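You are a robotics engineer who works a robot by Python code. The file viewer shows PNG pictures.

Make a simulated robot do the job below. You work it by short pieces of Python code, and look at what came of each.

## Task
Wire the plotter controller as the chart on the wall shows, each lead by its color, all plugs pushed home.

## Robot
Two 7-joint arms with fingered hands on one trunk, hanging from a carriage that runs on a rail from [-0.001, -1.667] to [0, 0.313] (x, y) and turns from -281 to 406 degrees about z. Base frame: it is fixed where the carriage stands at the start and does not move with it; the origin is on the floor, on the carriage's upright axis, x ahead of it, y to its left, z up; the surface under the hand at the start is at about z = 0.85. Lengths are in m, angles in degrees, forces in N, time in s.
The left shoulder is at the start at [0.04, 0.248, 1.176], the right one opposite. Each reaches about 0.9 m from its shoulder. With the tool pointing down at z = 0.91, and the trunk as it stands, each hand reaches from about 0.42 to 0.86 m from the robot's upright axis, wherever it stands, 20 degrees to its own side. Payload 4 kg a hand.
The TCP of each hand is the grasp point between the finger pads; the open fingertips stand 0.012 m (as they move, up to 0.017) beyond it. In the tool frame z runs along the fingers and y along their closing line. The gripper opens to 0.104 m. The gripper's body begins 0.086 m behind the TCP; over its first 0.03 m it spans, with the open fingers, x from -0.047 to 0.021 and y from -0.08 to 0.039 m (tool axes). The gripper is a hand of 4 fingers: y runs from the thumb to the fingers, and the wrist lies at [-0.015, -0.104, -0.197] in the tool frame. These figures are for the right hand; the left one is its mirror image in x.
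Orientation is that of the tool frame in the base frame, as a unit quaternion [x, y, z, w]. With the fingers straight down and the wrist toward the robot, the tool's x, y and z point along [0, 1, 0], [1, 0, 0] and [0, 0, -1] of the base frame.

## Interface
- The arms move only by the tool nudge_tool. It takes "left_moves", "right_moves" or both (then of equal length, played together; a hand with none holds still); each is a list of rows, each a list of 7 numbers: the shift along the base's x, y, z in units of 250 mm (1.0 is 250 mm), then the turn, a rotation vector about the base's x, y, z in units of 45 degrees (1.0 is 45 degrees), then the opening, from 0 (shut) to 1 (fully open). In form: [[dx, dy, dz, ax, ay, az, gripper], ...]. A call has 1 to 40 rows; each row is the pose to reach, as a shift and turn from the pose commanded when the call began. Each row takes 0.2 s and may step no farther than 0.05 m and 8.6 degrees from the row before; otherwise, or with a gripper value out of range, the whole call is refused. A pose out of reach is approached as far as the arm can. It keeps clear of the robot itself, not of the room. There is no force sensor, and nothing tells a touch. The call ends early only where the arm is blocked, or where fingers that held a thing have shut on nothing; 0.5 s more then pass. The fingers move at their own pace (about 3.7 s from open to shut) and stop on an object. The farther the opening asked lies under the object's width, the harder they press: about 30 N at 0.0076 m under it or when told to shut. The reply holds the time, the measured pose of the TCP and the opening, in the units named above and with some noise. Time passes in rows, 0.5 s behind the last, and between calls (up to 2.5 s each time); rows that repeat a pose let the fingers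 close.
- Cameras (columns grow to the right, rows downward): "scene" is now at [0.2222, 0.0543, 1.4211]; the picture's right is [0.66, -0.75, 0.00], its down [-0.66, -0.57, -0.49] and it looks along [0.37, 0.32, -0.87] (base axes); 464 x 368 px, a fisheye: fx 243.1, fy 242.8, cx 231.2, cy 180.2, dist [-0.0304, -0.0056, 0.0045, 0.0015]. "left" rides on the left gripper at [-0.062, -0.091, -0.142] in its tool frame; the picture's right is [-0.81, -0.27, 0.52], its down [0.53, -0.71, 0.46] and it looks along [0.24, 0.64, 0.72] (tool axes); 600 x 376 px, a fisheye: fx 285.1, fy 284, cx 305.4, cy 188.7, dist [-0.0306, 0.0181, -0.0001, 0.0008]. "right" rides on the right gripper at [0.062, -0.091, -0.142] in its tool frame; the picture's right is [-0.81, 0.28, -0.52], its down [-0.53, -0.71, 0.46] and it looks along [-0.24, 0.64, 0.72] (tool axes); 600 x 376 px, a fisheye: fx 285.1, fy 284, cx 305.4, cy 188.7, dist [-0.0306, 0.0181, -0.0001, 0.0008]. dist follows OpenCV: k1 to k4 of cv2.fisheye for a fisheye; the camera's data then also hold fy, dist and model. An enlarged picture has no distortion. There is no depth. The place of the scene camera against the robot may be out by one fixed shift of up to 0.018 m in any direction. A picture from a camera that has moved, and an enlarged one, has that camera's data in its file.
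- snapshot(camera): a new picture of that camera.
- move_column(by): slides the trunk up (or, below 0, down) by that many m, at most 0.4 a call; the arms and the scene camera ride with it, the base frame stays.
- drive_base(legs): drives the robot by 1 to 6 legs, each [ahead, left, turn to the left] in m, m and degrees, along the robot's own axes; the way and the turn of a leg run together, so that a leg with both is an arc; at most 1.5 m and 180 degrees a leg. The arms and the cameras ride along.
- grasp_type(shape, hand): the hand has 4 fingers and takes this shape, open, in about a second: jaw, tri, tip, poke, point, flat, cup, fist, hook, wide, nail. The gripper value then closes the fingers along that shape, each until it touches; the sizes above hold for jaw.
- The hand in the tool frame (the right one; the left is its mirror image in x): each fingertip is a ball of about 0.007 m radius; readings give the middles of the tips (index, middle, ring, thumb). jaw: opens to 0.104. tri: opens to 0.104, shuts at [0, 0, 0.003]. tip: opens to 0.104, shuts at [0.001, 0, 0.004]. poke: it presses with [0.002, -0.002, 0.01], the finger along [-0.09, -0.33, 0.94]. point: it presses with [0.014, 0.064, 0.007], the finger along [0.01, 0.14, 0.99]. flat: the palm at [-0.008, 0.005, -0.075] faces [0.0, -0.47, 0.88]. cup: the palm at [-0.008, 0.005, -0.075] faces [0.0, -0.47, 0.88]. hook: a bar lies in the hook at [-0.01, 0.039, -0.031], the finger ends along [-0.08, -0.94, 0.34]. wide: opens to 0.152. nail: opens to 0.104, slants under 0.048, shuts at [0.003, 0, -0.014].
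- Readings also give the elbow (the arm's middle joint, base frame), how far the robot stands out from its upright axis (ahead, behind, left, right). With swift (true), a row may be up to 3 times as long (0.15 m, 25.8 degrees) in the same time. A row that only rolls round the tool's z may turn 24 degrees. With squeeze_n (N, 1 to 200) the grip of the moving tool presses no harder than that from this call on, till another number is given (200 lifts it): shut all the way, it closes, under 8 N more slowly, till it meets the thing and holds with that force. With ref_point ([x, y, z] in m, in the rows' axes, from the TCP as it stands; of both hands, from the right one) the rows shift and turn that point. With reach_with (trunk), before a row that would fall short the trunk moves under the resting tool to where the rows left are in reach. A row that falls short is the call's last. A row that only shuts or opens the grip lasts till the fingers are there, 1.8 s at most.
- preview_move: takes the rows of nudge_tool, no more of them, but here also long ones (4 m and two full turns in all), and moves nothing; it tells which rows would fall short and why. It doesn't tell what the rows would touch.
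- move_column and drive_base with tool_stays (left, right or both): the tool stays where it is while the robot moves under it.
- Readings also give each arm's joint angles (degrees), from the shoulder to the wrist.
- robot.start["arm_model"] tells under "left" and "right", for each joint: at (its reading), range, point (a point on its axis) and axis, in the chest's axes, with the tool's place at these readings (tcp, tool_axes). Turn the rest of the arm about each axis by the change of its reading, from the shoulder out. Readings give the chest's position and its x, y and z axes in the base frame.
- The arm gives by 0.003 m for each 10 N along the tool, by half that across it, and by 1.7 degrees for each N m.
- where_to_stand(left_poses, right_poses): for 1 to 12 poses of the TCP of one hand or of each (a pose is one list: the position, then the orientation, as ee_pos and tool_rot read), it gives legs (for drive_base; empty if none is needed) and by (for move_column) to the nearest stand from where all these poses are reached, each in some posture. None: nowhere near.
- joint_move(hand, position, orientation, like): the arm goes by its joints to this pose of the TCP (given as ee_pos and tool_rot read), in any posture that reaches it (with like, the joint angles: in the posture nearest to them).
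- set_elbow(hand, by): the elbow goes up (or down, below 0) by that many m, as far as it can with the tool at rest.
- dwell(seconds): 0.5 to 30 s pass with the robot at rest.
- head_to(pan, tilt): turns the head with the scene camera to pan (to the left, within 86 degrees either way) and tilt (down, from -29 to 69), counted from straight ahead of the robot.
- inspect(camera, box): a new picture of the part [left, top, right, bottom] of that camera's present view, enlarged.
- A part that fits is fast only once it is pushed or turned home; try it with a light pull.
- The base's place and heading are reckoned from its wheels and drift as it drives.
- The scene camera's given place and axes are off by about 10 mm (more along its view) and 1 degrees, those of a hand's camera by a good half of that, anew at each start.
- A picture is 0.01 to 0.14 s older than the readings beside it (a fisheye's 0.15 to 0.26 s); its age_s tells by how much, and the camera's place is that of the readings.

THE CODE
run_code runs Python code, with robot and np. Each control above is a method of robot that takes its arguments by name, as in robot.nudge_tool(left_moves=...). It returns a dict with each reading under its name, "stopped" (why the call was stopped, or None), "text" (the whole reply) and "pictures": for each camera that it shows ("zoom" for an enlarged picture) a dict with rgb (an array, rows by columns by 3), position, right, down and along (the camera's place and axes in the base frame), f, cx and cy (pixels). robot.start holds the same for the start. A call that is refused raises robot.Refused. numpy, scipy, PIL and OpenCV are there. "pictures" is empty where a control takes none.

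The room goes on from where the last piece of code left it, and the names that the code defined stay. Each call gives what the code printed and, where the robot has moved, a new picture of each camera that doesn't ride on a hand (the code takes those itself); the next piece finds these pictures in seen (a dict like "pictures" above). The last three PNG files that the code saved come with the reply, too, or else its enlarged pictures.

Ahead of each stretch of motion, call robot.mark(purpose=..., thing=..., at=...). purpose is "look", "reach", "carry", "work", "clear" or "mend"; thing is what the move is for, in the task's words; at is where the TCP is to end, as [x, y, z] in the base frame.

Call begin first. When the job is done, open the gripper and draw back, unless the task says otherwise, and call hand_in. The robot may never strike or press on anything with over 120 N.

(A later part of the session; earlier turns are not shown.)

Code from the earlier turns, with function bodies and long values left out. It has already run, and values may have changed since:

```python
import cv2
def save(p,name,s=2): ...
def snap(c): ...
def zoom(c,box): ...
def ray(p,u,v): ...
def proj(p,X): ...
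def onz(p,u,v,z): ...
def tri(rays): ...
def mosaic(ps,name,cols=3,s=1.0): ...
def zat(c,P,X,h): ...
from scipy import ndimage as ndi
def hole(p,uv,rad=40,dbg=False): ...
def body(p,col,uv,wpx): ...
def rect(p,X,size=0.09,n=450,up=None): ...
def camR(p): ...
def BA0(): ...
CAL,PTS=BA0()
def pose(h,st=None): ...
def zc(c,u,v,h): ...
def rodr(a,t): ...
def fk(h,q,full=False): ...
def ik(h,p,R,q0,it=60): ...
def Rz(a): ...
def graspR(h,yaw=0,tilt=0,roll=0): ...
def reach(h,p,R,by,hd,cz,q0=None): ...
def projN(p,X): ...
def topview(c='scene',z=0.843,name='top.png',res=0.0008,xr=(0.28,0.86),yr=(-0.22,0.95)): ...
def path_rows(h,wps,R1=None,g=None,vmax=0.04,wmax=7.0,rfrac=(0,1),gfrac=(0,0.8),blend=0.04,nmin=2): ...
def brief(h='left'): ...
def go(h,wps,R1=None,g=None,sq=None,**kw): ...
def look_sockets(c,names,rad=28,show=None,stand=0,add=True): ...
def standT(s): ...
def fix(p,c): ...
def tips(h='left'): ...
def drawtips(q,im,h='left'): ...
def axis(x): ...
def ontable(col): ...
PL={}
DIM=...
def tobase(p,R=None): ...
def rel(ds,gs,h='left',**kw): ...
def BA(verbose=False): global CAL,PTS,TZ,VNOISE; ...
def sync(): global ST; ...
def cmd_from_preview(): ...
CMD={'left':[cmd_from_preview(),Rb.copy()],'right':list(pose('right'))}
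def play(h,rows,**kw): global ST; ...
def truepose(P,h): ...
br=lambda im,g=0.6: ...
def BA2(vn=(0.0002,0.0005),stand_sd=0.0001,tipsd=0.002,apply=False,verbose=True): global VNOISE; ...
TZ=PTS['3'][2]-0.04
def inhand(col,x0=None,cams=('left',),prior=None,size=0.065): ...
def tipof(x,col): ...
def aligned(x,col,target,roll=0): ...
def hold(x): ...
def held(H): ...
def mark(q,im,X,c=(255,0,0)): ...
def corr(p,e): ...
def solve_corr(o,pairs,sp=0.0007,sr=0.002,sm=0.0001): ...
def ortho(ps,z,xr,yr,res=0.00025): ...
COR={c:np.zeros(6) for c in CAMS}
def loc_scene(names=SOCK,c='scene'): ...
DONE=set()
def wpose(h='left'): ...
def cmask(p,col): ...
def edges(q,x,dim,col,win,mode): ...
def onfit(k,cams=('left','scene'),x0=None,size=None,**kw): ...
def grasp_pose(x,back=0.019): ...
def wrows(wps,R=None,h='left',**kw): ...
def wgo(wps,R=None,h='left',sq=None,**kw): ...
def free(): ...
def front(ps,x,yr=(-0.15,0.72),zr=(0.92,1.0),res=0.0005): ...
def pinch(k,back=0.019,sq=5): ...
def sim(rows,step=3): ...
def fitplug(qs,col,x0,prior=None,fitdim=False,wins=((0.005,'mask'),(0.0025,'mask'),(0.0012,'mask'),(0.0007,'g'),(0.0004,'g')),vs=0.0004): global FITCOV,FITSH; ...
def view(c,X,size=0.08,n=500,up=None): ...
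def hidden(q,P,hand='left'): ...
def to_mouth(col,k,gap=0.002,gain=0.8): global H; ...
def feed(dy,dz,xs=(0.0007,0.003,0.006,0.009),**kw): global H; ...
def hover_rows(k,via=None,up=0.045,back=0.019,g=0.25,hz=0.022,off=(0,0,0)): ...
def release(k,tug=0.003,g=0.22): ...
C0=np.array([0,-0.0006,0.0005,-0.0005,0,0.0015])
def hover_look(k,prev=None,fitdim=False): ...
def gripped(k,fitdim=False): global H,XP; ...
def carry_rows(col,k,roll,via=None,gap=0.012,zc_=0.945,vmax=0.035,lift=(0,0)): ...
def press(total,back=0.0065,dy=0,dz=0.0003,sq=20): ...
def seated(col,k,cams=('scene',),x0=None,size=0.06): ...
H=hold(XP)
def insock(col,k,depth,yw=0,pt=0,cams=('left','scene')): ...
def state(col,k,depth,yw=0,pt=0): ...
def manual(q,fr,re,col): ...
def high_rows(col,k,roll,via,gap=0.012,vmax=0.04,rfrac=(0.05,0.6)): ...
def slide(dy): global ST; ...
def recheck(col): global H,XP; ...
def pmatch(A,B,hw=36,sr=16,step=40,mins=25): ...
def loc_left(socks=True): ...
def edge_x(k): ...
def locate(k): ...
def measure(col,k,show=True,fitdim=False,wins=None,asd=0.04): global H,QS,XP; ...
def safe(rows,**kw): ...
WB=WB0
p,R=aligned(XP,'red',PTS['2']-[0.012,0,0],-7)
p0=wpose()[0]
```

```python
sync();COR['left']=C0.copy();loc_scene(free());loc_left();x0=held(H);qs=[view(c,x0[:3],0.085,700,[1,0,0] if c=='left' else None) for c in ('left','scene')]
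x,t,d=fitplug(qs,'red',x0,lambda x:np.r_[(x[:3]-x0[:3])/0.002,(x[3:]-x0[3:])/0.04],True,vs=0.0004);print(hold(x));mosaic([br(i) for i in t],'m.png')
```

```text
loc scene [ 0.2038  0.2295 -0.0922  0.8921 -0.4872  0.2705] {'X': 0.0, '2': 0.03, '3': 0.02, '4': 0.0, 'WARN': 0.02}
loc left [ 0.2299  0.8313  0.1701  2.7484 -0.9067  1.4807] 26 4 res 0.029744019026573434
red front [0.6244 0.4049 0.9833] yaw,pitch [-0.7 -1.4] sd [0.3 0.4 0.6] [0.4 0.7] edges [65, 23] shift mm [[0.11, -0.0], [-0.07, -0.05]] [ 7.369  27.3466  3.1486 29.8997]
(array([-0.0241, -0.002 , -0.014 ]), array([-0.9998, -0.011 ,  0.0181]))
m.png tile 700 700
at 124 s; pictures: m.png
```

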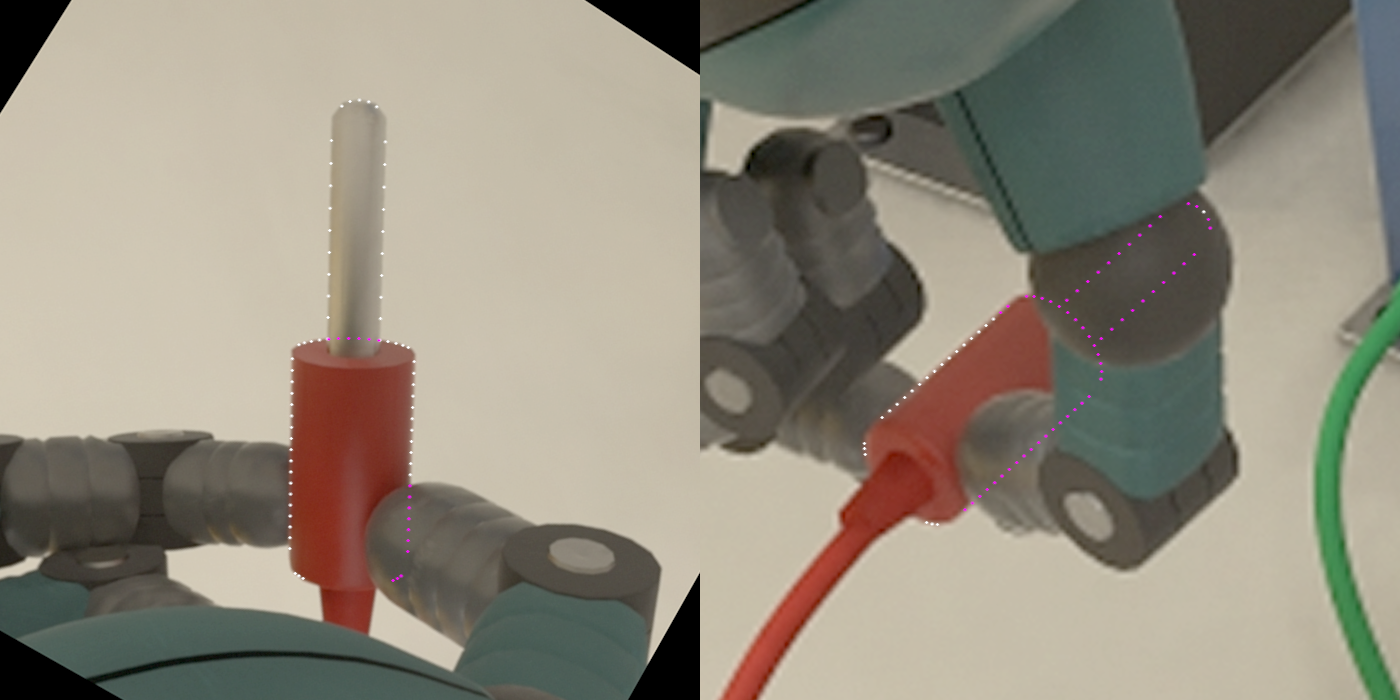

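```python
DIM['red']=[0.00737,0.02735,0.00315,0.0299];DIM['blue']=list(DIM['red']);XP=x;H=hold(x)
p,R=aligned(XP,'red',PTS['2']-[0.011,0,0]);safe(wrows([p+[-0.03,0,0.035],p-[0.012,0,0],p],R,vmax=0.028,blend=0.03))
```

```text
8 every row is in reach
t 125.8 stop None pos [0.7111, 0.3923, 0.8758] w 0.0091 tips [-0.0028, 0.011, -0.0142] [-0.0018, -0.0144, -0.0153] 
  q [9.5, 111.0, -45.8, 93.8, 85.6, -73.7, 133.7] elb [0.423, 0.438, 1.2743] chest [0.001, 0.0704, 1.1755]
at 126 s; pictures: scene
```

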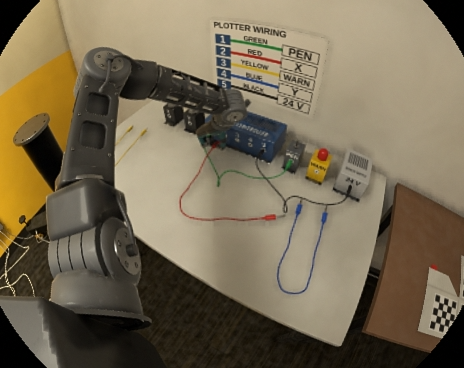

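```python
x=measure('red','2')
```

```text
loc scene [ 0.008   0.0716  0.0233  0.1237 -0.1423  0.0666] {'X': 0.02, 'Y': 0.01, '3': 0.03, '4': 0.02, 'WARN': 0.01}
loc left [-0.6275 -0.4773  0.1519  0.181   0.53    1.5641] 57 0 res 0.02671265417690818
red front [0.7335 0.3922 0.8916] yaw,pitch [ 0.2 -1.2] sd [0.1 0.2 0.3] [0.5 1. ] edges [54, 27] shift mm [[0.05, 0.07], [0.02, -0.11]] 
in hand (array([-0.0226, -0.003 , -0.0151]), array([-0.9993, -0.0042,  0.0373])) change mm [ 1.4726 -0.9927 -1.0536] 
TIP-SOCKET mm [-12.9591   0.0354  -0.3938] pred [-11.4725   0.7811  -0.94  ] FRONT-SOCKET [-42.8522  -0.0766   0.2361] lag [-3.4641 -3.5294  1.7732]
m.png tile 640 640
at 126 s; pictures: m.png
```

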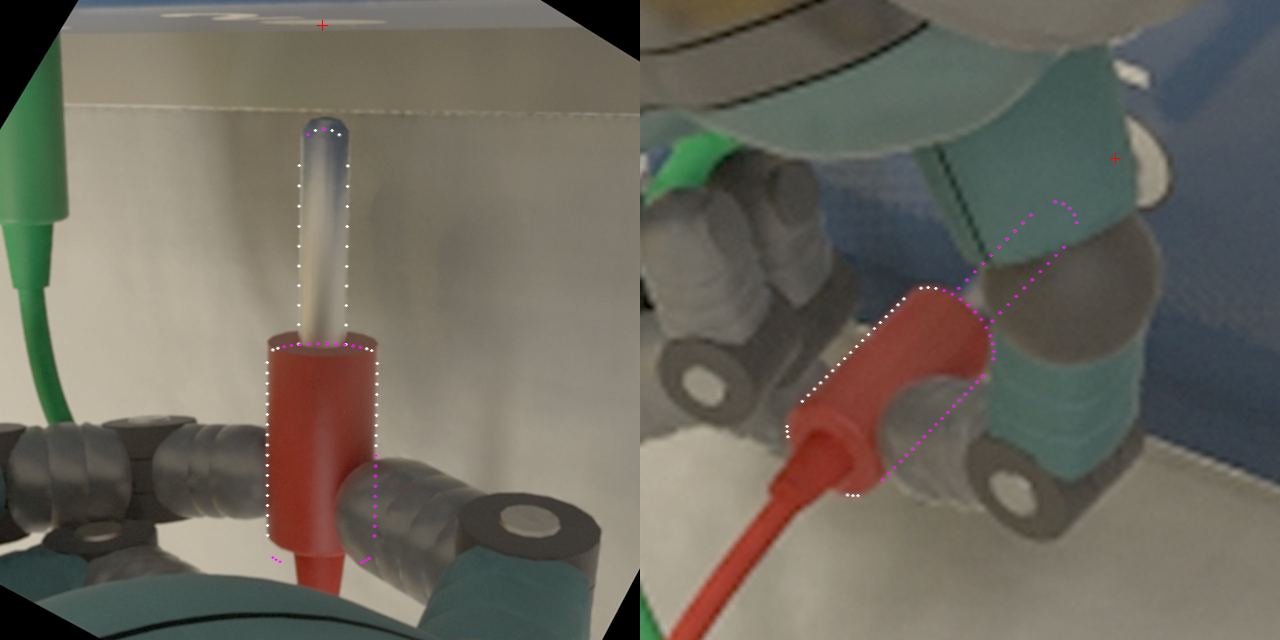

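```python
x=measure('red','2',wins=WB)
```

```text
loc scene [ 0.0123  0.0662  0.018   0.1342 -0.137   0.0677] {'X': 0.02, 'Y': 0.02, '3': 0.02, '4': 0.02, 'WARN': 0.01}
loc left [-0.6282 -0.4801  0.1494  0.2055  0.5205  1.5658] 57 0 res 0.02714072502805523
red front [0.735  0.3928 0.8906] yaw,pitch [-0.7  0.2] sd [0.1 0.2 0.3] [0.4 0.8] edges [65, 27] shift mm [[0.1, 0.04], [-0.04, -0.11]] 
in hand (array([-0.0241, -0.0023, -0.0141]), array([-0.9996, -0.0236,  0.0142])) change mm [-0.0177 -0.309  -0.0989] 
TIP-SOCKET mm [-11.4555   0.1263  -0.6445] pred [-11.4721   0.7817  -0.9408] FRONT-SOCKET [-41.3528   0.5088  -0.7704] lag [-3.4647 -3.5303  1.7746]
m.png tile 640 640
at 126 s; pictures: m.png
```

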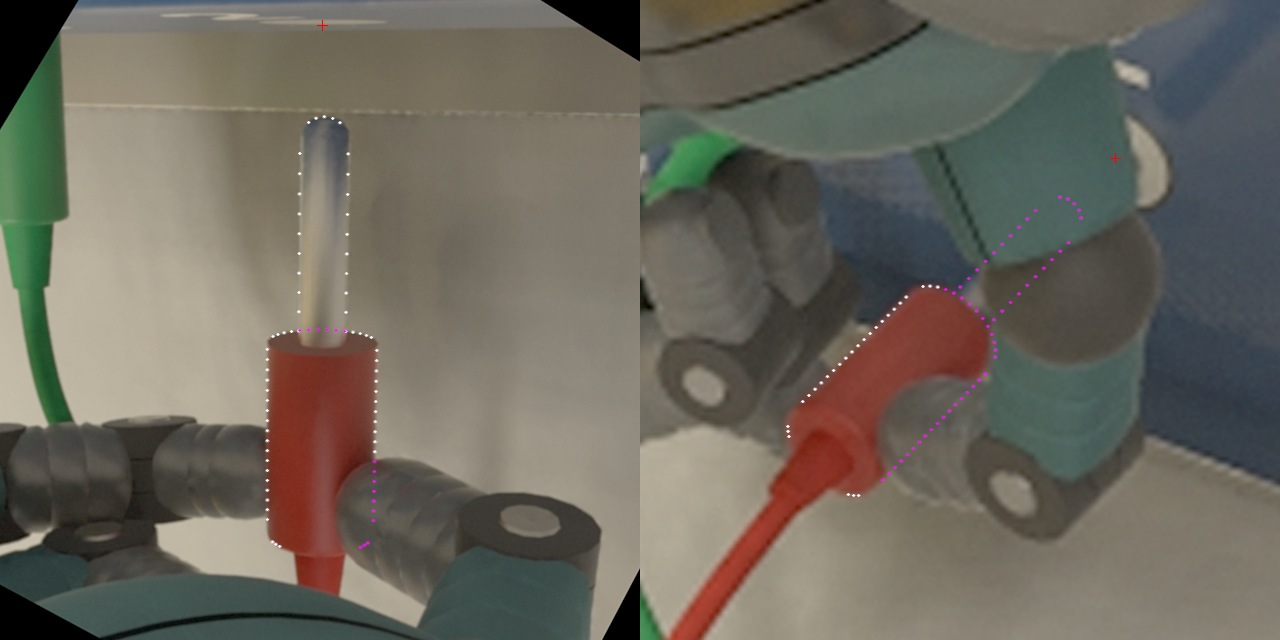

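```python
to_mouth('red','2')
```

```text
shift [ 9.4015 -0.6771  0.8258]
t 126.6 stop None pos [0.7182, 0.3914, 0.8772] w 0.0097 tips [-0.0052, 0.0109, -0.0148] [-0.0018, -0.0144, -0.0153] 
  q [9.0, 109.4, -43.9, 91.5, 85.2, -75.3, 132.9] elb [0.4271, 0.4366, 1.2666] chest [0.001, 0.0704, 1.1755]
at 127 s; pictures: scene
```

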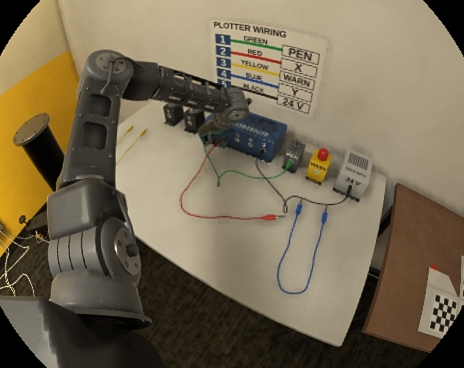

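```python
x=measure('red','2',wins=WB,asd=0.015)
```

```text
loc scene [ 0.0428  0.0915 -0.0102  0.2663 -0.1439  0.0927] {'X': 0.01, 'Y': 0.01, '3': 0.01, '4': 0.01, 'WARN': 0.0}
loc left [-1.5016 -0.841  -0.7077 -0.7806  1.5084  0.5728] 61 0 res 0.018132091275099554
red front [0.7429 0.3909 0.8923] yaw,pitch [-3.3 -0.2] sd [0.1 0.2 0.2] [0.3 0.6] edges [65, 26] shift mm [[0.06, 0.04], [-0.0, -0.11]] 
in hand (array([-0.0244, -0.0034, -0.014 ]), array([-0.9968, -0.0759,  0.0259])) change mm [-0.2455 -1.1314  0.1008] 
TIP-SOCKET mm [-3.6773 -3.0564  0.773 ] pred [-3.8946 -0.3314  0.903 ] FRONT-SOCKET [-33.5263  -1.3149   0.8984] lag [-1.5777 -3.3422  0.8976]
m.png tile 640 640
at 127 s; pictures: m.png
```

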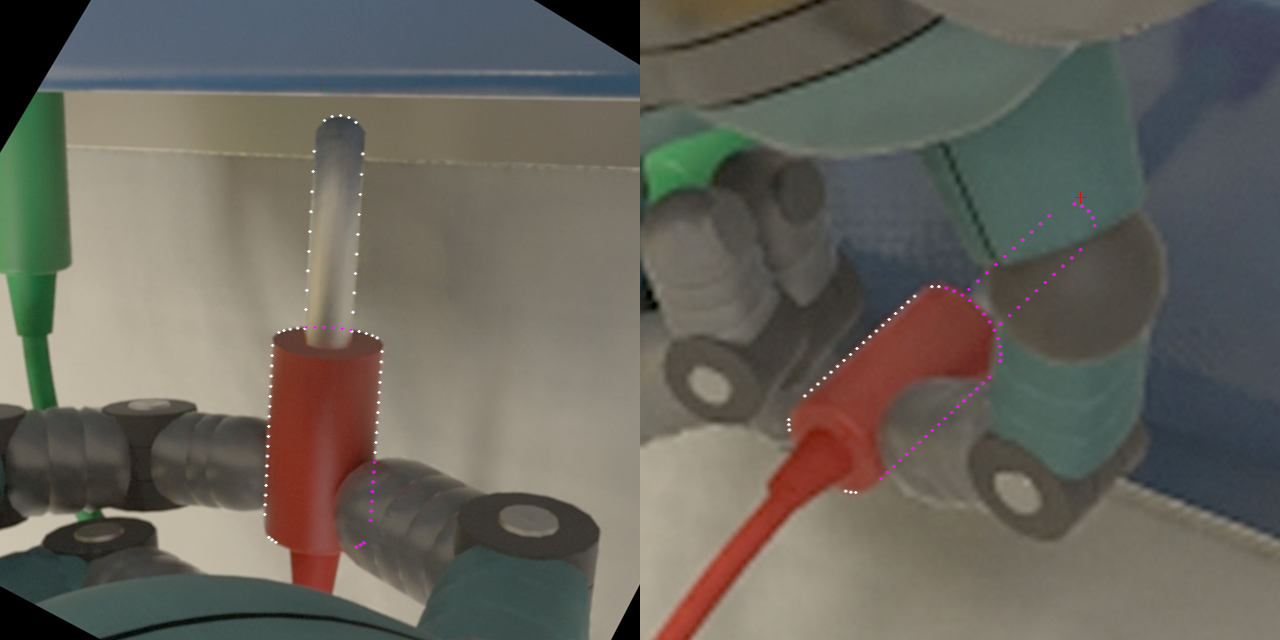

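```python
to_mouth('red','2',gap=0.0015,gain=1.0)
```

```text
shift [ 2.1543 -0.0957 -1.0001]
t 127.7 stop None pos [0.7212, 0.3908, 0.8762] w 0.0097 tips [-0.0052, 0.0109, -0.0148] [-0.0018, -0.0144, -0.0153] 
  q [8.5, 107.8, -42.1, 89.5, 85.5, -77.9, 134.8] elb [0.433, 0.4401, 1.2573] chest [0.001, 0.0703, 1.1755]
at 128 s; pictures: scene
```

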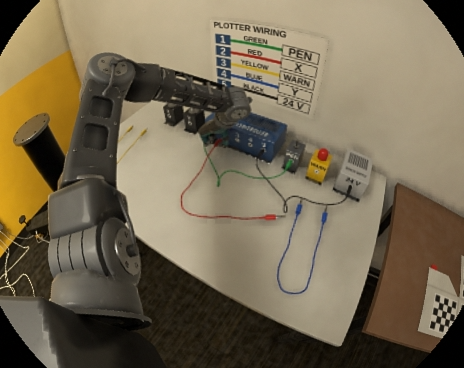

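```python
x=measure('red','2',wins=WB,asd=0.015)
```

```text
loc scene [ 0.1297  0.0751 -0.1328  0.4412  0.0284  0.2195] {'X': 0.01, 'Y': 0.02, '3': 0.01, '4': 0.04, 'WARN': 0.02}
loc left [-2.2169  0.2012  1.0439 -0.2321  1.4392 -6.7409] 64 0 res 0.0591716944552358
red front [0.7461 0.3916 0.8918] yaw,pitch [-0.6  0.3] sd [0.1 0.1 0.2] [0.3 0.6] edges [58, 28] shift mm [[0.07, 0.06], [0.01, -0.13]] 
in hand (array([-0.0245, -0.0037, -0.0145]), array([-0.9964, -0.0826,  0.0189])) change mm [-0.1013 -0.296  -0.4338] 
TIP-SOCKET mm [-0.343  -0.9831  0.5792] pred [-0.454  -0.5738 -0.117 ] FRONT-SOCKET [-30.2409  -0.6628   0.4453] lag [-2.577  -3.0254  0.8418]
m.png tile 640 640
at 128 s; pictures: m.png
```

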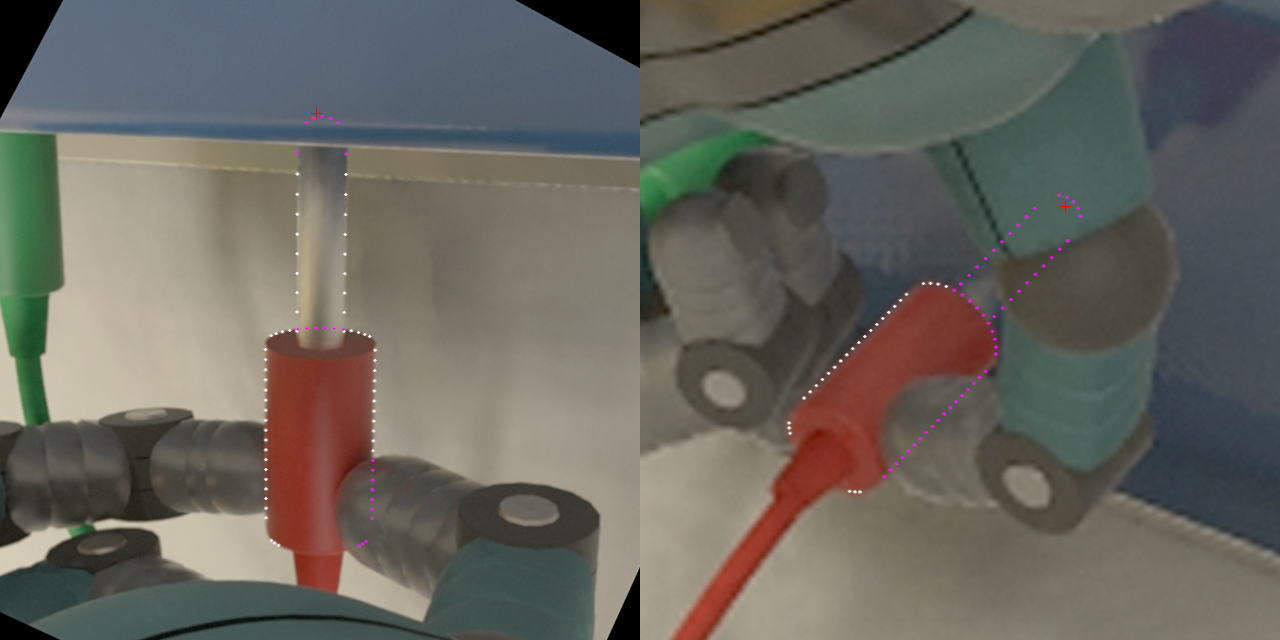

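```python
feed(0.9,-0.2,xs=(0.0003,0.0025,0.005,0.008))
```

```text
t 129.0 stop None pos [0.7292, 0.392, 0.8763] w 0.0096 tips [-0.0052, 0.0109, -0.0148] [-0.0018, -0.0144, -0.0153] 
  q [8.2, 106.4, -40.8, 87.6, 84.7, -78.8, 133.7] elb [0.4344, 0.4339, 1.2513] chest [0.001, 0.0704, 1.1756]
at 129 s; pictures: scene
```

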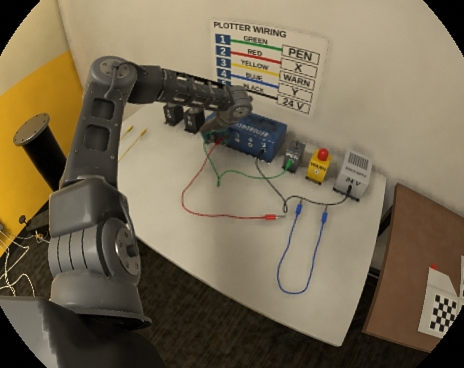

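```python
x=measure('red','2',wins=((0.003,'g'),)+WB)
```

```text
loc scene [ 0.0018  0.044   0.0228  0.2032 -0.1118  0.0945] {'X': 0.01, 'Y': 0.01, '3': 0.02, '4': 0.01, 'WARN': 0.0}
loc left [-0.1121  0.0312  1.3004 -1.4682 -0.0161  1.7835] 64 0 res 0.04813486813990175
red front [0.7548 0.393  0.8911] yaw,pitch [-0.4  0.3] sd [0.1 0.2 0.3] [0.5 0.9] edges [48, 29] shift mm [[0.14, 0.05], [-0.04, -0.16]] 
in hand (array([-0.0246, -0.0036, -0.0139]), array([-0.996 , -0.0872,  0.0216])) change mm [-0.1238  0.0845  0.5274] 
TIP-SOCKET mm [ 8.3328  0.5728 -0.1693] pred [8.203  0.6865 0.4265] FRONT-SOCKET [-21.5661   0.7856  -0.3095] lag [-3.1564 -3.3379  0.9224]
m.png tile 640 640
at 129 s; pictures: m.png
```

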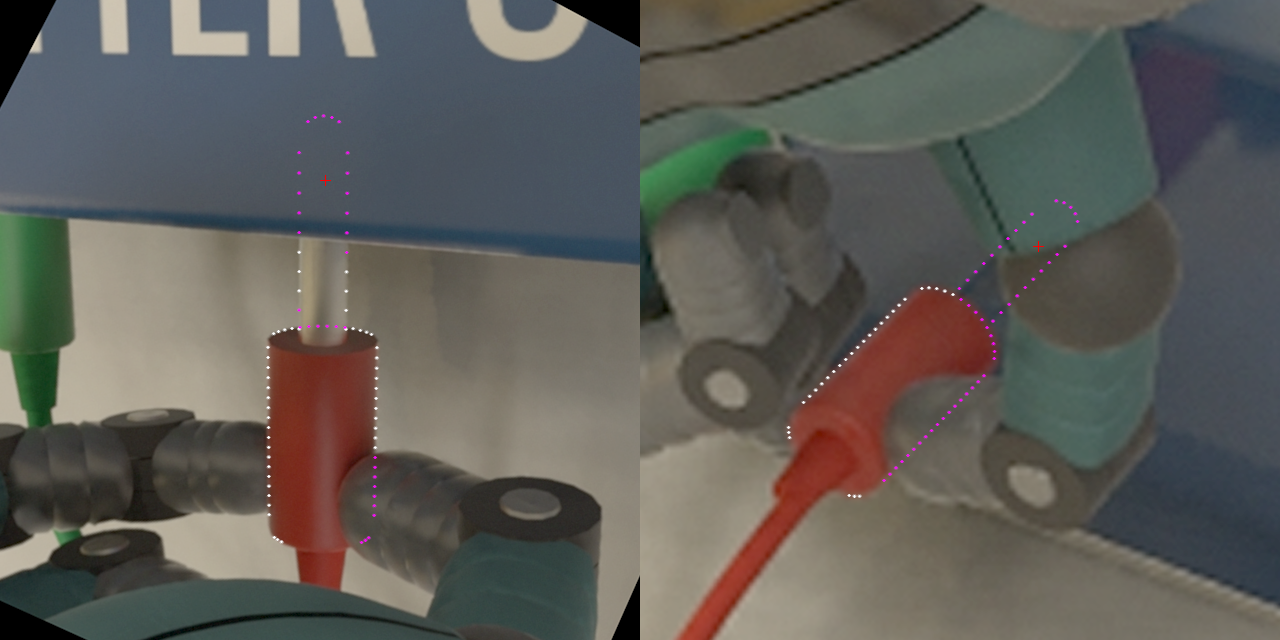

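```python
def push(rest,over=0.009,dy=0.0,dz=0.0,sq=28,ease=0.0):
    global H
    H=hold(XP);tot=rest+over;n=int(np.ceil((tot-0.002)/0.0042));xs=np.r_[0.0005,0.002,np.linspace(0.002,tot,n+1)[1:]]
    ds=[[a,dy*min(1,a/0.006)-0.0006*np.clip((a-tot+0.014)/0.014,0,1),dz*min(1,a/0.006)+0.0022*np.clip((a-tot+0.016)/0.016,0,1)] for a in xs]
    if ease: ds+=[ds[-1],[tot-ease/2,dy-0.0003,dz+0.001],[tot-ease,dy,dz]]
    rel(ds,0.0,squeeze_n=sq)
push(0.022,dy=-0.0005)
```

```text
t 131.3 stop None pos [0.754, 0.392, 0.8756] w 0.0067 tips [-0.0038, 0.0101, -0.0129] [0.0007, -0.013, -0.0163] 
  q [6.7, 99.7, -32.7, 79.9, 79.6, -84.6, 129.6] elb [0.4425, 0.436, 1.2166] chest [-0.0016, 0.0712, 1.1759]
at 131 s; pictures: scene
```

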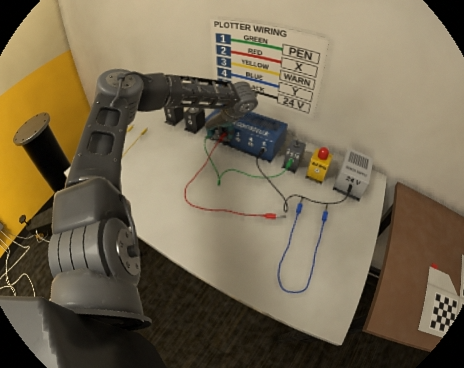

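```python
def depth(col,k,d0=0.0005):
    global XP
    locate(k);XP=insock(col,k,d0);print('in hand',hold(XP)[0],'tcp',wpose()[0],'lag',(CMD['left'][0]-wpose()[0])*1000)
    if col!='black': seated(col,k)
depth('red','2')
```

```text
loc scene [ 0.0712  0.0029 -0.0759  0.1936  0.0303  0.1335] {'X': 0.01, 'Y': 0.01, '3': 0.03, '4': 0.01, 'WARN': 0.01}
loc left [-0.5765 -0.6627  0.0051 -1.2205  0.472   0.2152] 50 0 res 0.025028986631032528
red front [0.7782 0.3922 0.8914] yaw,pitch [-2.3  2.6] sd [0.3 0.2 0.2] [1.1 1.6] edges [3, 27] shift mm [[-0.03, 0.0], [0.03, 0.03]] 
front-socket [ 1.8544 -0.0734  0.002 ]
m.png tile 640 640
in hand [-0.0238 -0.004  -0.0148] tcp [0.7544 0.3924 0.8761] lag [ 3.812  -3.8182  3.4761]
red front [0.7765 0.3922 0.8914] yaw,pitch [-0.4 -0.3] sd [0.3 0.2 0.2] [0.7 0.8] edges [27] shift mm [[0.01, 0.01]] 
SEAT 2 [ 0.1111 -0.0212 -0.015 ]
at 131 s; pictures: m.png
```

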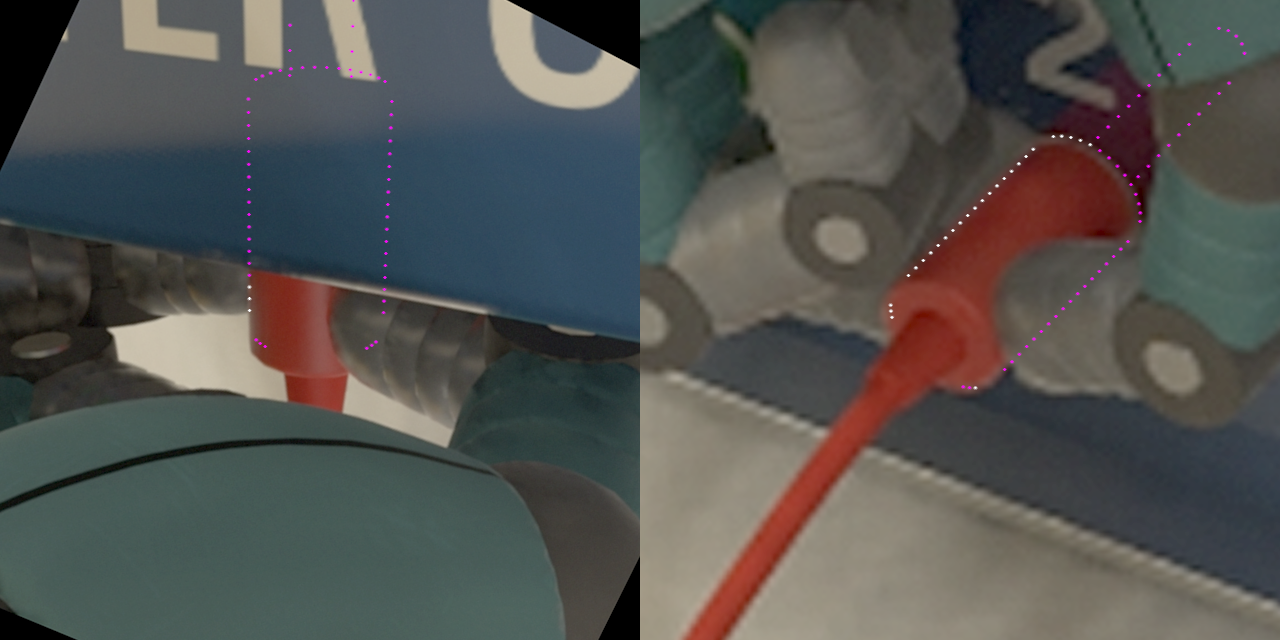

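```python
def findplug(k,near,size=0.14):
    """first guess of a lying plug from the head camera's colour blob"""
    col=k[:-1];z=TZ+DIM[col][0];q=view('scene',np.r_[near,z],size,560);res=0.0003;n=int(size/res)
    xs=near[0]+(n/2-np.arange(n))*res;ys=near[1]+(n/2-np.arange(n))*res;G=np.stack(list(np.meshgrid(xs,ys,indexing='ij'))+[np.full((n,n),z)],-1);uv=projN(q,G).astype(np.float32)
    m=cv2.remap(cmask(q,col).astype(np.uint8),uv[...,0],uv[...,1],cv2.INTER_NEAREST);kk=int(1.7*DIM[col][0]/res)|1
    o=cv2.morphologyEx(m,cv2.MORPH_OPEN,cv2.getStructuringElement(cv2.MORPH_ELLIPSE,(kk,kk)));lab,nl=ndi.label(o);cs=[G[lab==i+1].mean(0) for i in range(nl)];c=min(cs,key=lambda c:np.linalg.norm(c[:2]-near))
    r=np.linalg.norm(G-c,axis=2);t=G[(m>0)&(r>0.021)&(r<0.027)].mean(0);a=(c-t)/np.linalg.norm(c-t)
    return onfit(k,('scene',),x0=np.r_[c+0.0145*a,np.arctan2(a[1],a[0]),0])
Sx=fix(snap('scene'),'scene');t=findplug('red1',onz(Sx,272,216,TZ+0.007)[:2]);mosaic([br(i) for i in t],'n.png')
def finish(k,last=0.002,back=0.0095,dz=-0.0022,g=0.22):
    rel(([[last,0,0.0003]]*2 if last else [])+[[-back*0.4,0.0003,dz*0.5],[-back*0.75,0.0006,dz],[-back,0.0006,dz]],0.0)
    robot.mark(purpose='clear',thing='plug in socket '+k,at=(pose('left')[0]+[-0.01,0,0.045]).round(3).tolist())
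    rel([[0,0,0]],g);sync();DONE.add(k)
rows,p=hover_rows('red1',back=0.021,via=[[0.66,0.3,0.96]],up=0.06,g=0.27);print(robot.preview_move(left_moves=rows)['text'])
finish('2',g=0.215)
def hover_rows(k,via=None,up=0.055,back=0.0215,g=0.27,hz=0.022,off=(0,0,0)):
    p,R=grasp_pose(PL[k],back);p=p+off;p0=wpose()[0];d=p0-p;d[2]=0;d/=np.linalg.norm(d)
    return wrows([p0+[-0.008,0,up]]+(via or [])+[p+d*0.025+[0,0,0.075],p+[0,0,hz]],R,g=g,vmax=0.035,blend=0.03,rfrac=(0.12,0.85),gfrac=(0.25,0.35)),p
rows,p=hover_rows('red1',via=[[0.66,0.3,0.96]]);robot.mark(purpose='reach',thing='red lead, second plug',at=p.round(3).tolist());safe(rows)
```

```text
red front [0.5787 0.1044 0.8589] yaw,pitch [-64.6   0.2] sd [0.6 0.4 0.5] [0.3 0.5] edges [78] shift mm [[0.01, -0.03]] 
n.png tile 480 480
every row is in reach
left fingertips at the last pose, as now bent (base frame): [[0.587, 0.125, 0.882], [0.57, 0.132, 0.927], [0.561, 0.146, 0.935], [0.564, 0.119, 0.885]]
t 132.7 stop None pos [0.7511, 0.3916, 0.8765] w 0.0064 tips [-0.0038, 0.0101, -0.0129] [-0.0005, -0.0134, -0.0159] 
  q [7.0, 101.2, -34.7, 81.5, 80.9, -82.9, 130.5] elb [0.4436, 0.4364, 1.2251] chest [0.0003, 0.0715, 1.1756]
t 134.0 stop None pos [0.7517, 0.3899, 0.8766] w 0.0257 tips [-0.0018, 0.0201, -0.0152] [-0.0029, -0.0191, -0.0147] 
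  q [7.0, 101.3, -34.6, 81.8, 80.8, -83.0, 130.7] elb [0.4413, 0.4356, 1.2255] chest [0.0016, 0.0696, 1.1758]
28 every row is in reach
t 140.1 stop None pos [0.5676, 0.1287, 0.8668] w 0.0279 tips [-0.0014, 0.0201, -0.0145] [-0.0029, -0.0223, -0.0151] 
  q [-7.7, 92.5, -15.4, 135.6, 42.7, -91.2, 122.8] elb [0.451, 0.4287, 1.1795] chest [-0.001, 0.0719, 1.1776]
at 140 s; pictures: scene, n.png
```

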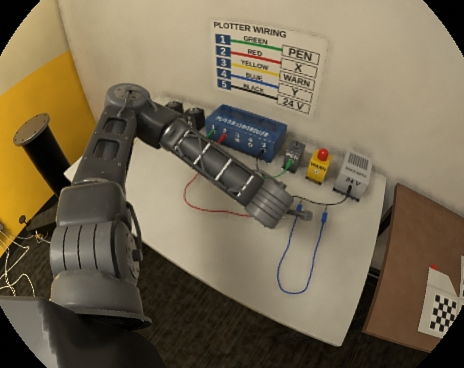

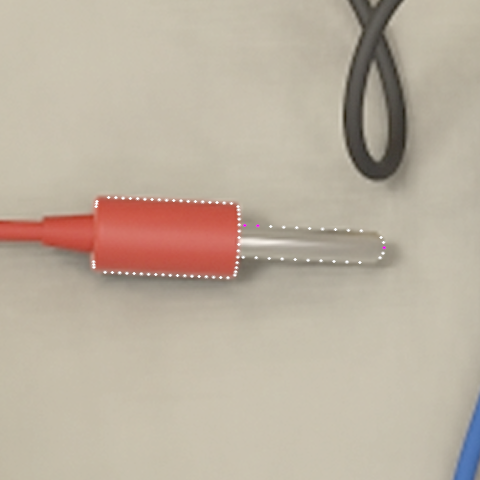

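```python
def hover_look(k,prev=None,cams=('left',)):
    sync();loc_scene(free());COR['left']=C0.copy();t=seated(*prev)[0] if prev else []
    t2=onfit(k,cams);mosaic([br(i) for i in t2]+[cv2.resize(i,(480,480)) for i in t],'m.png');print(wpose()[0],grasp_pose(PL[k],0.0215)[0])
hover_look('red1',('red','2'))
```

```text
loc scene [ 0.4124  0.4145 -0.7515 -0.1514  1.591  -0.29  ] {'Y': 0.02, '3': 0.02, '4': 0.03, 'WARN': 0.05}
red front [0.7762 0.3924 0.8915] yaw,pitch [-0.2 -0.3] sd [0.3 0.1 0.2] [0.6 0.8] edges [56] shift mm [[-0.04, -0.04]] 
SEAT 2 [-0.1424  0.138   0.0868]
red front [0.5778 0.1026 0.8592] yaw,pitch [-64.6   0.3] sd [0.4 0.4 0.3] [0.3 0.5] edges [66] shift mm [[-0.02, -0.14]] 
m.png tile 480 480
[0.5706 0.1273 0.8673] [0.5684 0.1247 0.8446]
at 140 s; pictures: m.png
```

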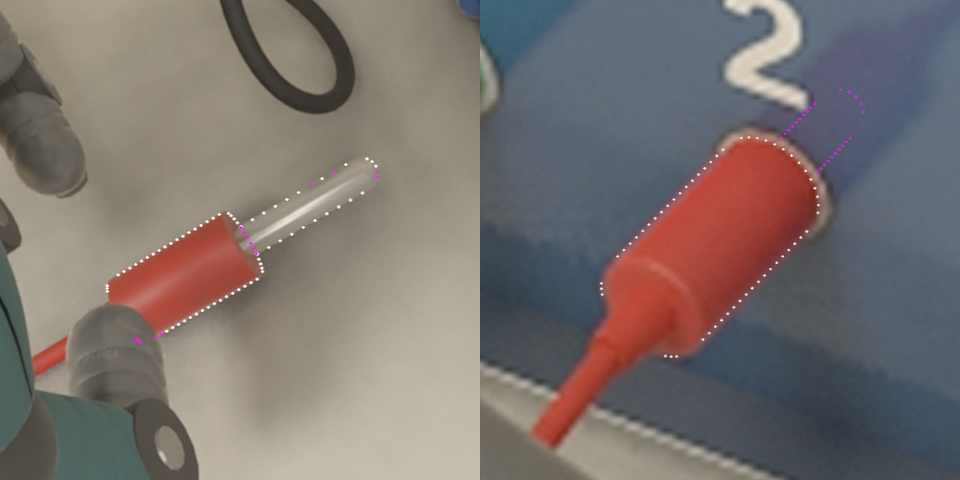

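```python
pinch('red1',back=0.0215)
```

```text
t 142.6 stop None pos [0.566, 0.1252, 0.845] w 0.0106 tips [-0.0027, 0.0109, -0.0143] [-0.0027, -0.0139, -0.0153] 
  q [-8.0, 84.4, -16.6, 134.1, 35.7, -95.0, 119.6] elb [0.4434, 0.4349, 1.1335] chest [-0.0011, 0.0719, 1.1774]
at 143 s; pictures: scene
```

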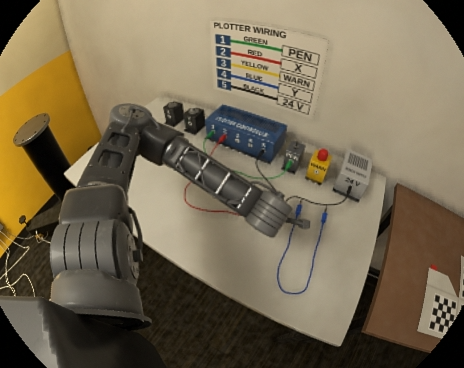

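```python
x=gripped('red1')
p,R=aligned(XP,'red',PTS['X']-[0.012,0,0],-5);p0=wpose()[0]
rows=wrows([p0+[0,0,0.06],[0.54,0.24,1.10]],R,vmax=0.035,blend=0.04,rfrac=(0.12,1),wmax=8);print(len(rows),robot.preview_move(left_moves=rows)['text'])
```

```text
red front [0.5745 0.1031 0.8595] yaw,pitch [-65.6   0.3] sd [0.4 0.4 0.3] [0.4 0.7] edges [63] shift mm [[-0.24, -0.3]] 
in hand (array([-0.0246, -0.0027, -0.015 ]), array([-0.9997, -0.0221, -0.0064]))
m.png tile 640 640
19 every row is in reach
left fingertips at the last pose, as now bent (base frame): [[0.543, 0.251, 1.112], [0.532, 0.24, 1.152], [0.515, 0.237, 1.16], [0.543, 0.226, 1.116]]
at 143 s; pictures: scene, m.png
```

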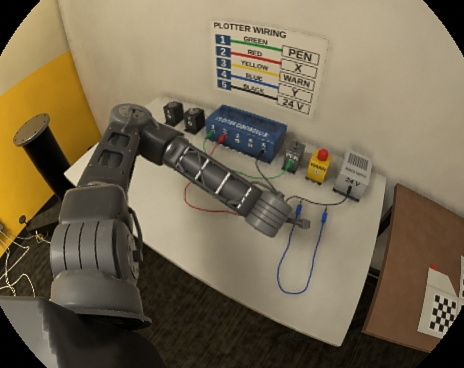

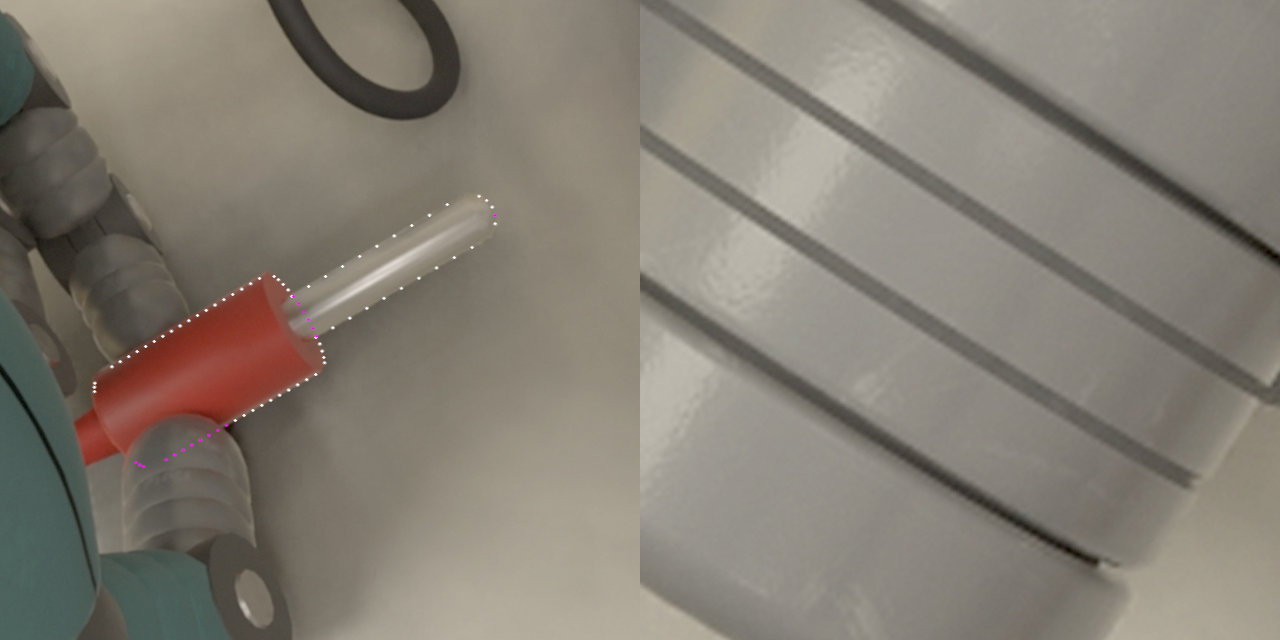

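```python
robot.mark(purpose='carry',thing='red lead, second plug to X',at=p.round(3).tolist())
play('left',rows,squeeze_n=9);slide(0.235)
```

```text
t 146.7 stop None pos [0.5395, 0.2388, 1.0972] w 0.0089 tips [-0.0027, 0.0109, -0.0143] [-0.0024, -0.014, -0.0156] 
  q [22.5, 134.8, -21.0, 127.3, 112.9, -100.7, 150.0] elb [0.3263, 0.4318, 1.3884] chest [0.0009, 0.0715, 1.1763]
t 149.0 stop None pos [0.5391, 0.4734, 1.0987] w 0.009 tips [-0.004, 0.0101, -0.0136] [-0.0029, -0.014, -0.0148] 
  q [22.5, 134.7, -20.9, 127.3, 112.8, -100.7, 150.0] elb [0.3288, 0.6664, 1.3879] chest [0.0005, 0.3049, 1.176]
[0.7143, -0.6998, 0.0001]
at 149 s; pictures: scene
```

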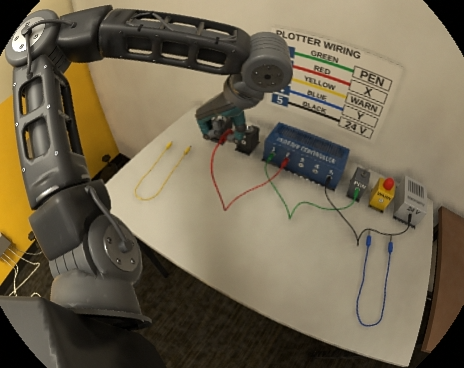

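```python
def recheck(col):
    global H,XP
    sync();COR['left']=C0.copy();x0=held(H);p,R=wpose();q=view('left',x0[:3]+(DIM[col][3]-0.028)/2*axis(x0),0.055+DIM[col][3],640,[1,0,0])
    x,t,d=fitplug([q],col,x0,lambda x:np.r_[(x[3:]-x0[3:])/0.04,((R.T@(x[:3]-0.02*axis(x)-p))[2]+0.0138)/0.0004],wins=((0.004,'mask'),)+WB)
    print(H,hold(x));H=hold(x);XP=x;return br(t[0])
mosaic([recheck('red')],'n.png')
p,R=aligned(XP,'red',PTS['X']-[0.011,0,0]);safe(wrows([p+[-0.05,-0.02,0.07],p-[0.014,0,0],p],R,vmax=0.035,blend=0.04))
```

```text
red front [0.5644 0.473  1.1147] yaw,pitch [-1.4  0.7] sd [0.4 0.4 0.4] [0.5 0.8] edges [64] shift mm [[-0.24, 0.16]] 
(array([-0.0246, -0.0027, -0.015 ]), array([-0.9997, -0.0221, -0.0064])) (array([-0.0247, -0.0029, -0.0145]), array([-0.999 , -0.0422, -0.0158]))
n.png tile 640 640
14 every row is in reach
t 152.9 stop None pos [0.7097, 0.6617, 0.8768] w 0.009 tips [-0.004, 0.0101, -0.0136] [-0.0029, -0.014, -0.0148] 
  q [15.6, 109.2, -51.4, 89.5, 84.6, -76.6, 129.3] elb [0.4151, 0.683, 1.2594] chest [0.001, 0.3052, 1.1761]
at 153 s; pictures: scene, n.png
```

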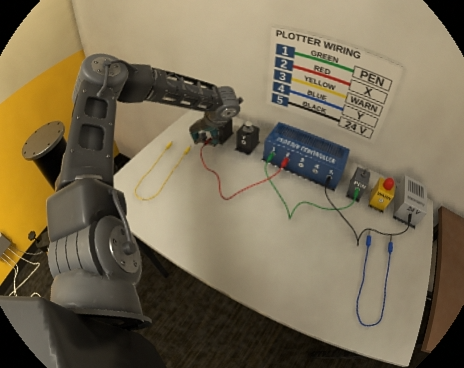

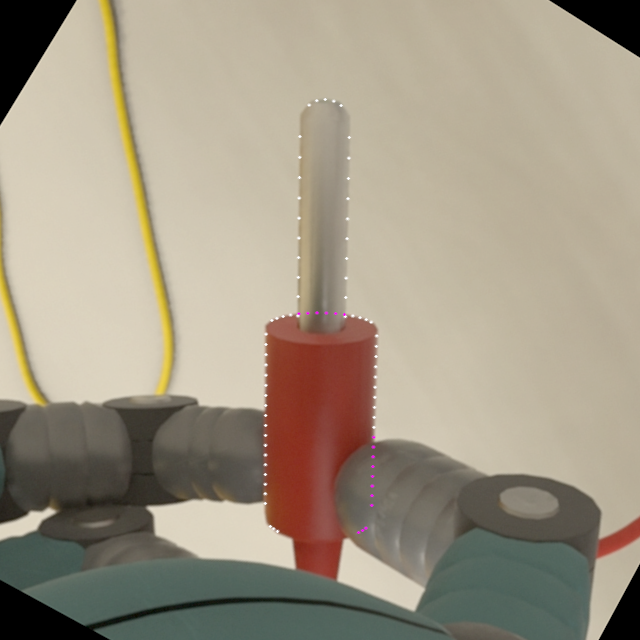

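```python
WM=((0.004,'mask'),)+WB
x=measure('red','X',wins=WM)
```

```text
loc scene [-0.0769  0.1101  0.0452  0.068   0.1362 -0.0065] {'Y': 0.01, '3': 0.03, '4': 0.01, 'WARN': 0.02}
loc left: nothing
edge [0.7772 0.7772 0.7769 0.7769 0.7768]
red front [0.736  0.6617 0.8899] yaw,pitch [ 0.7 -1.8] sd [0.1 0.2 0.2] [0.4 0.8] edges [64, 27] shift mm [[0.22, 0.04], [0.04, -0.05]] 
in hand (array([-0.0246, -0.0023, -0.0142]), array([-0.9995, -0.0281,  0.0123])) change mm [0.0586 0.6184 0.3242] 
TIP-SOCKET mm [-10.3738  -0.2316  -2.3904] pred [-10.2666  -1.162   -1.1416] FRONT-SOCKET [-40.2572  -0.5868  -1.4589] lag [-3.8288 -1.9515  1.2254]
m.png tile 640 640
at 153 s; pictures: m.png
```

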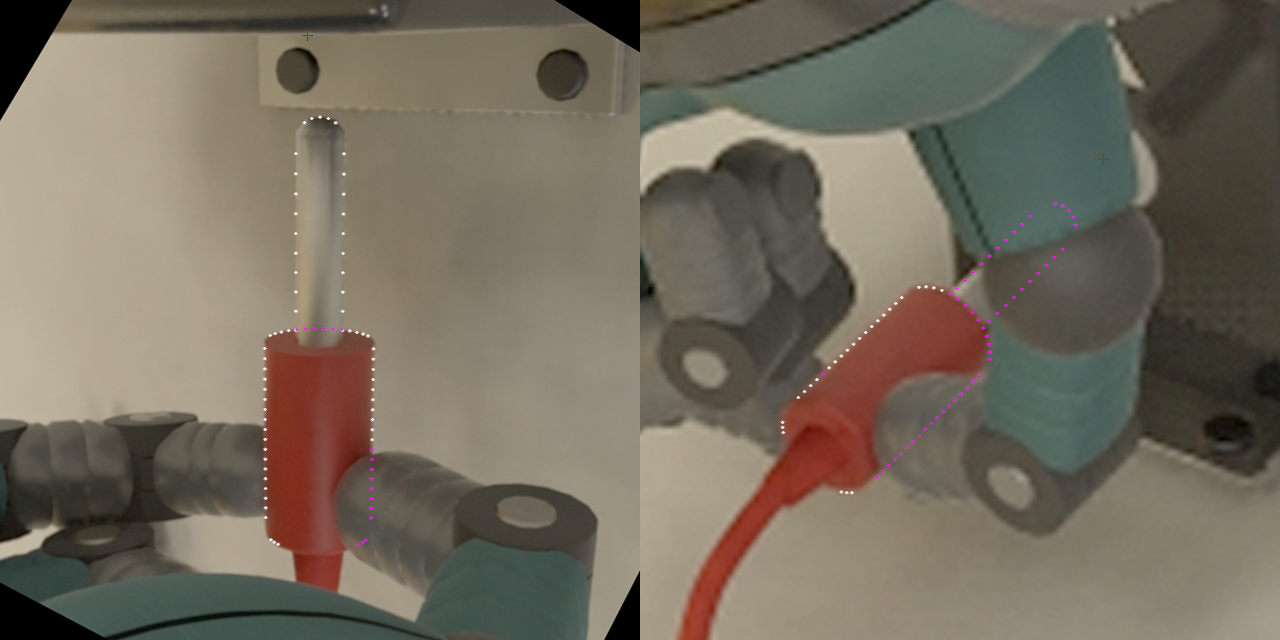

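```python
def blend(w=0.35):
    global XP
    x0=held(H);XP=XP.copy();XP[3:]=(1-w)*XP[3:]+w*x0[3:]
blend();to_mouth('red','X',gain=1.0,gap=0.0025)
```

```text
shift [8.1534 0.7813 0.9393]
t 153.7 stop None pos [0.7188, 0.6634, 0.8778] w 0.009 tips [-0.004, 0.0101, -0.0136] [-0.0029, -0.014, -0.0148] 
  q [15.6, 108.7, -50.8, 88.5, 83.6, -76.2, 129.1] elb [0.4257, 0.6816, 1.2601] chest [0.001, 0.3051, 1.1761]
at 154 s; pictures: scene
```

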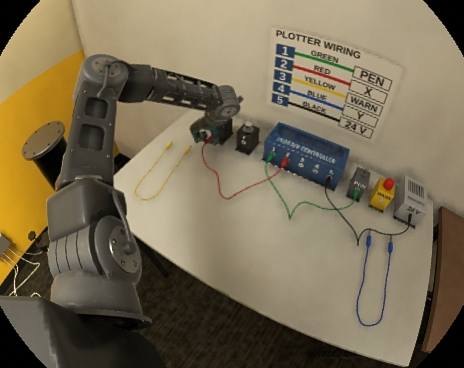

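```python
x=measure('red','X',wins=WM,asd=0.02)
```

```text
loc scene [-0.0408  0.1689  0.0143  0.4202  0.1157  0.1277] {'Y': 0.02, '3': 0.02, '4': 0.02, 'WARN': 0.02}
loc left: nothing
edge [0.7796 0.7795 0.7794 0.7794 0.7794]
red front [0.7421 0.663  0.8916] yaw,pitch [ 0.6 -1.2] sd [0.1 0.2 0.2] [0.4 0.6] edges [63, 27] shift mm [[-0.66, 0.0], [0.01, 0.02]] 
in hand (array([-0.0246, -0.0029, -0.0134]), array([-0.9996, -0.0215,  0.0207])) change mm [ 0.0951 -0.5825  0.7678] 
TIP-SOCKET mm [-4.2905  1.0822 -0.3904] pred [-4.2078  1.4381  0.8958] FRONT-SOCKET [-34.182    0.7448   0.2377] lag [-2.094  -3.3122  0.2278]
m.png tile 640 640
at 154 s; pictures: m.png
```

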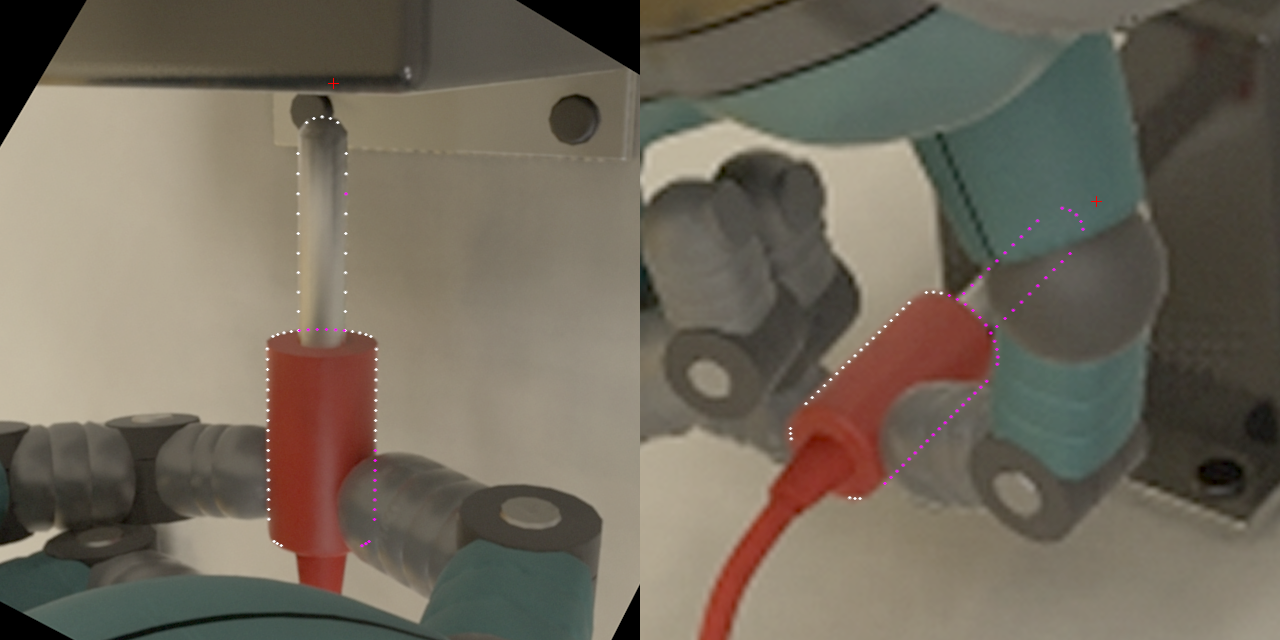

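```python
feed(-1.0,0.1,xs=(0.0015,0.004,0.0065,0.009,0.0115))
```

```text
t 155.0 stop None pos [0.7282, 0.6598, 0.8768] w 0.009 tips [-0.004, 0.0101, -0.0136] [-0.0029, -0.014, -0.0148] 
  q [15.2, 106.4, -48.6, 85.7, 82.4, -77.9, 127.8] elb [0.4263, 0.681, 1.2492] chest [0.001, 0.3052, 1.1761]
at 155 s; pictures: scene
```

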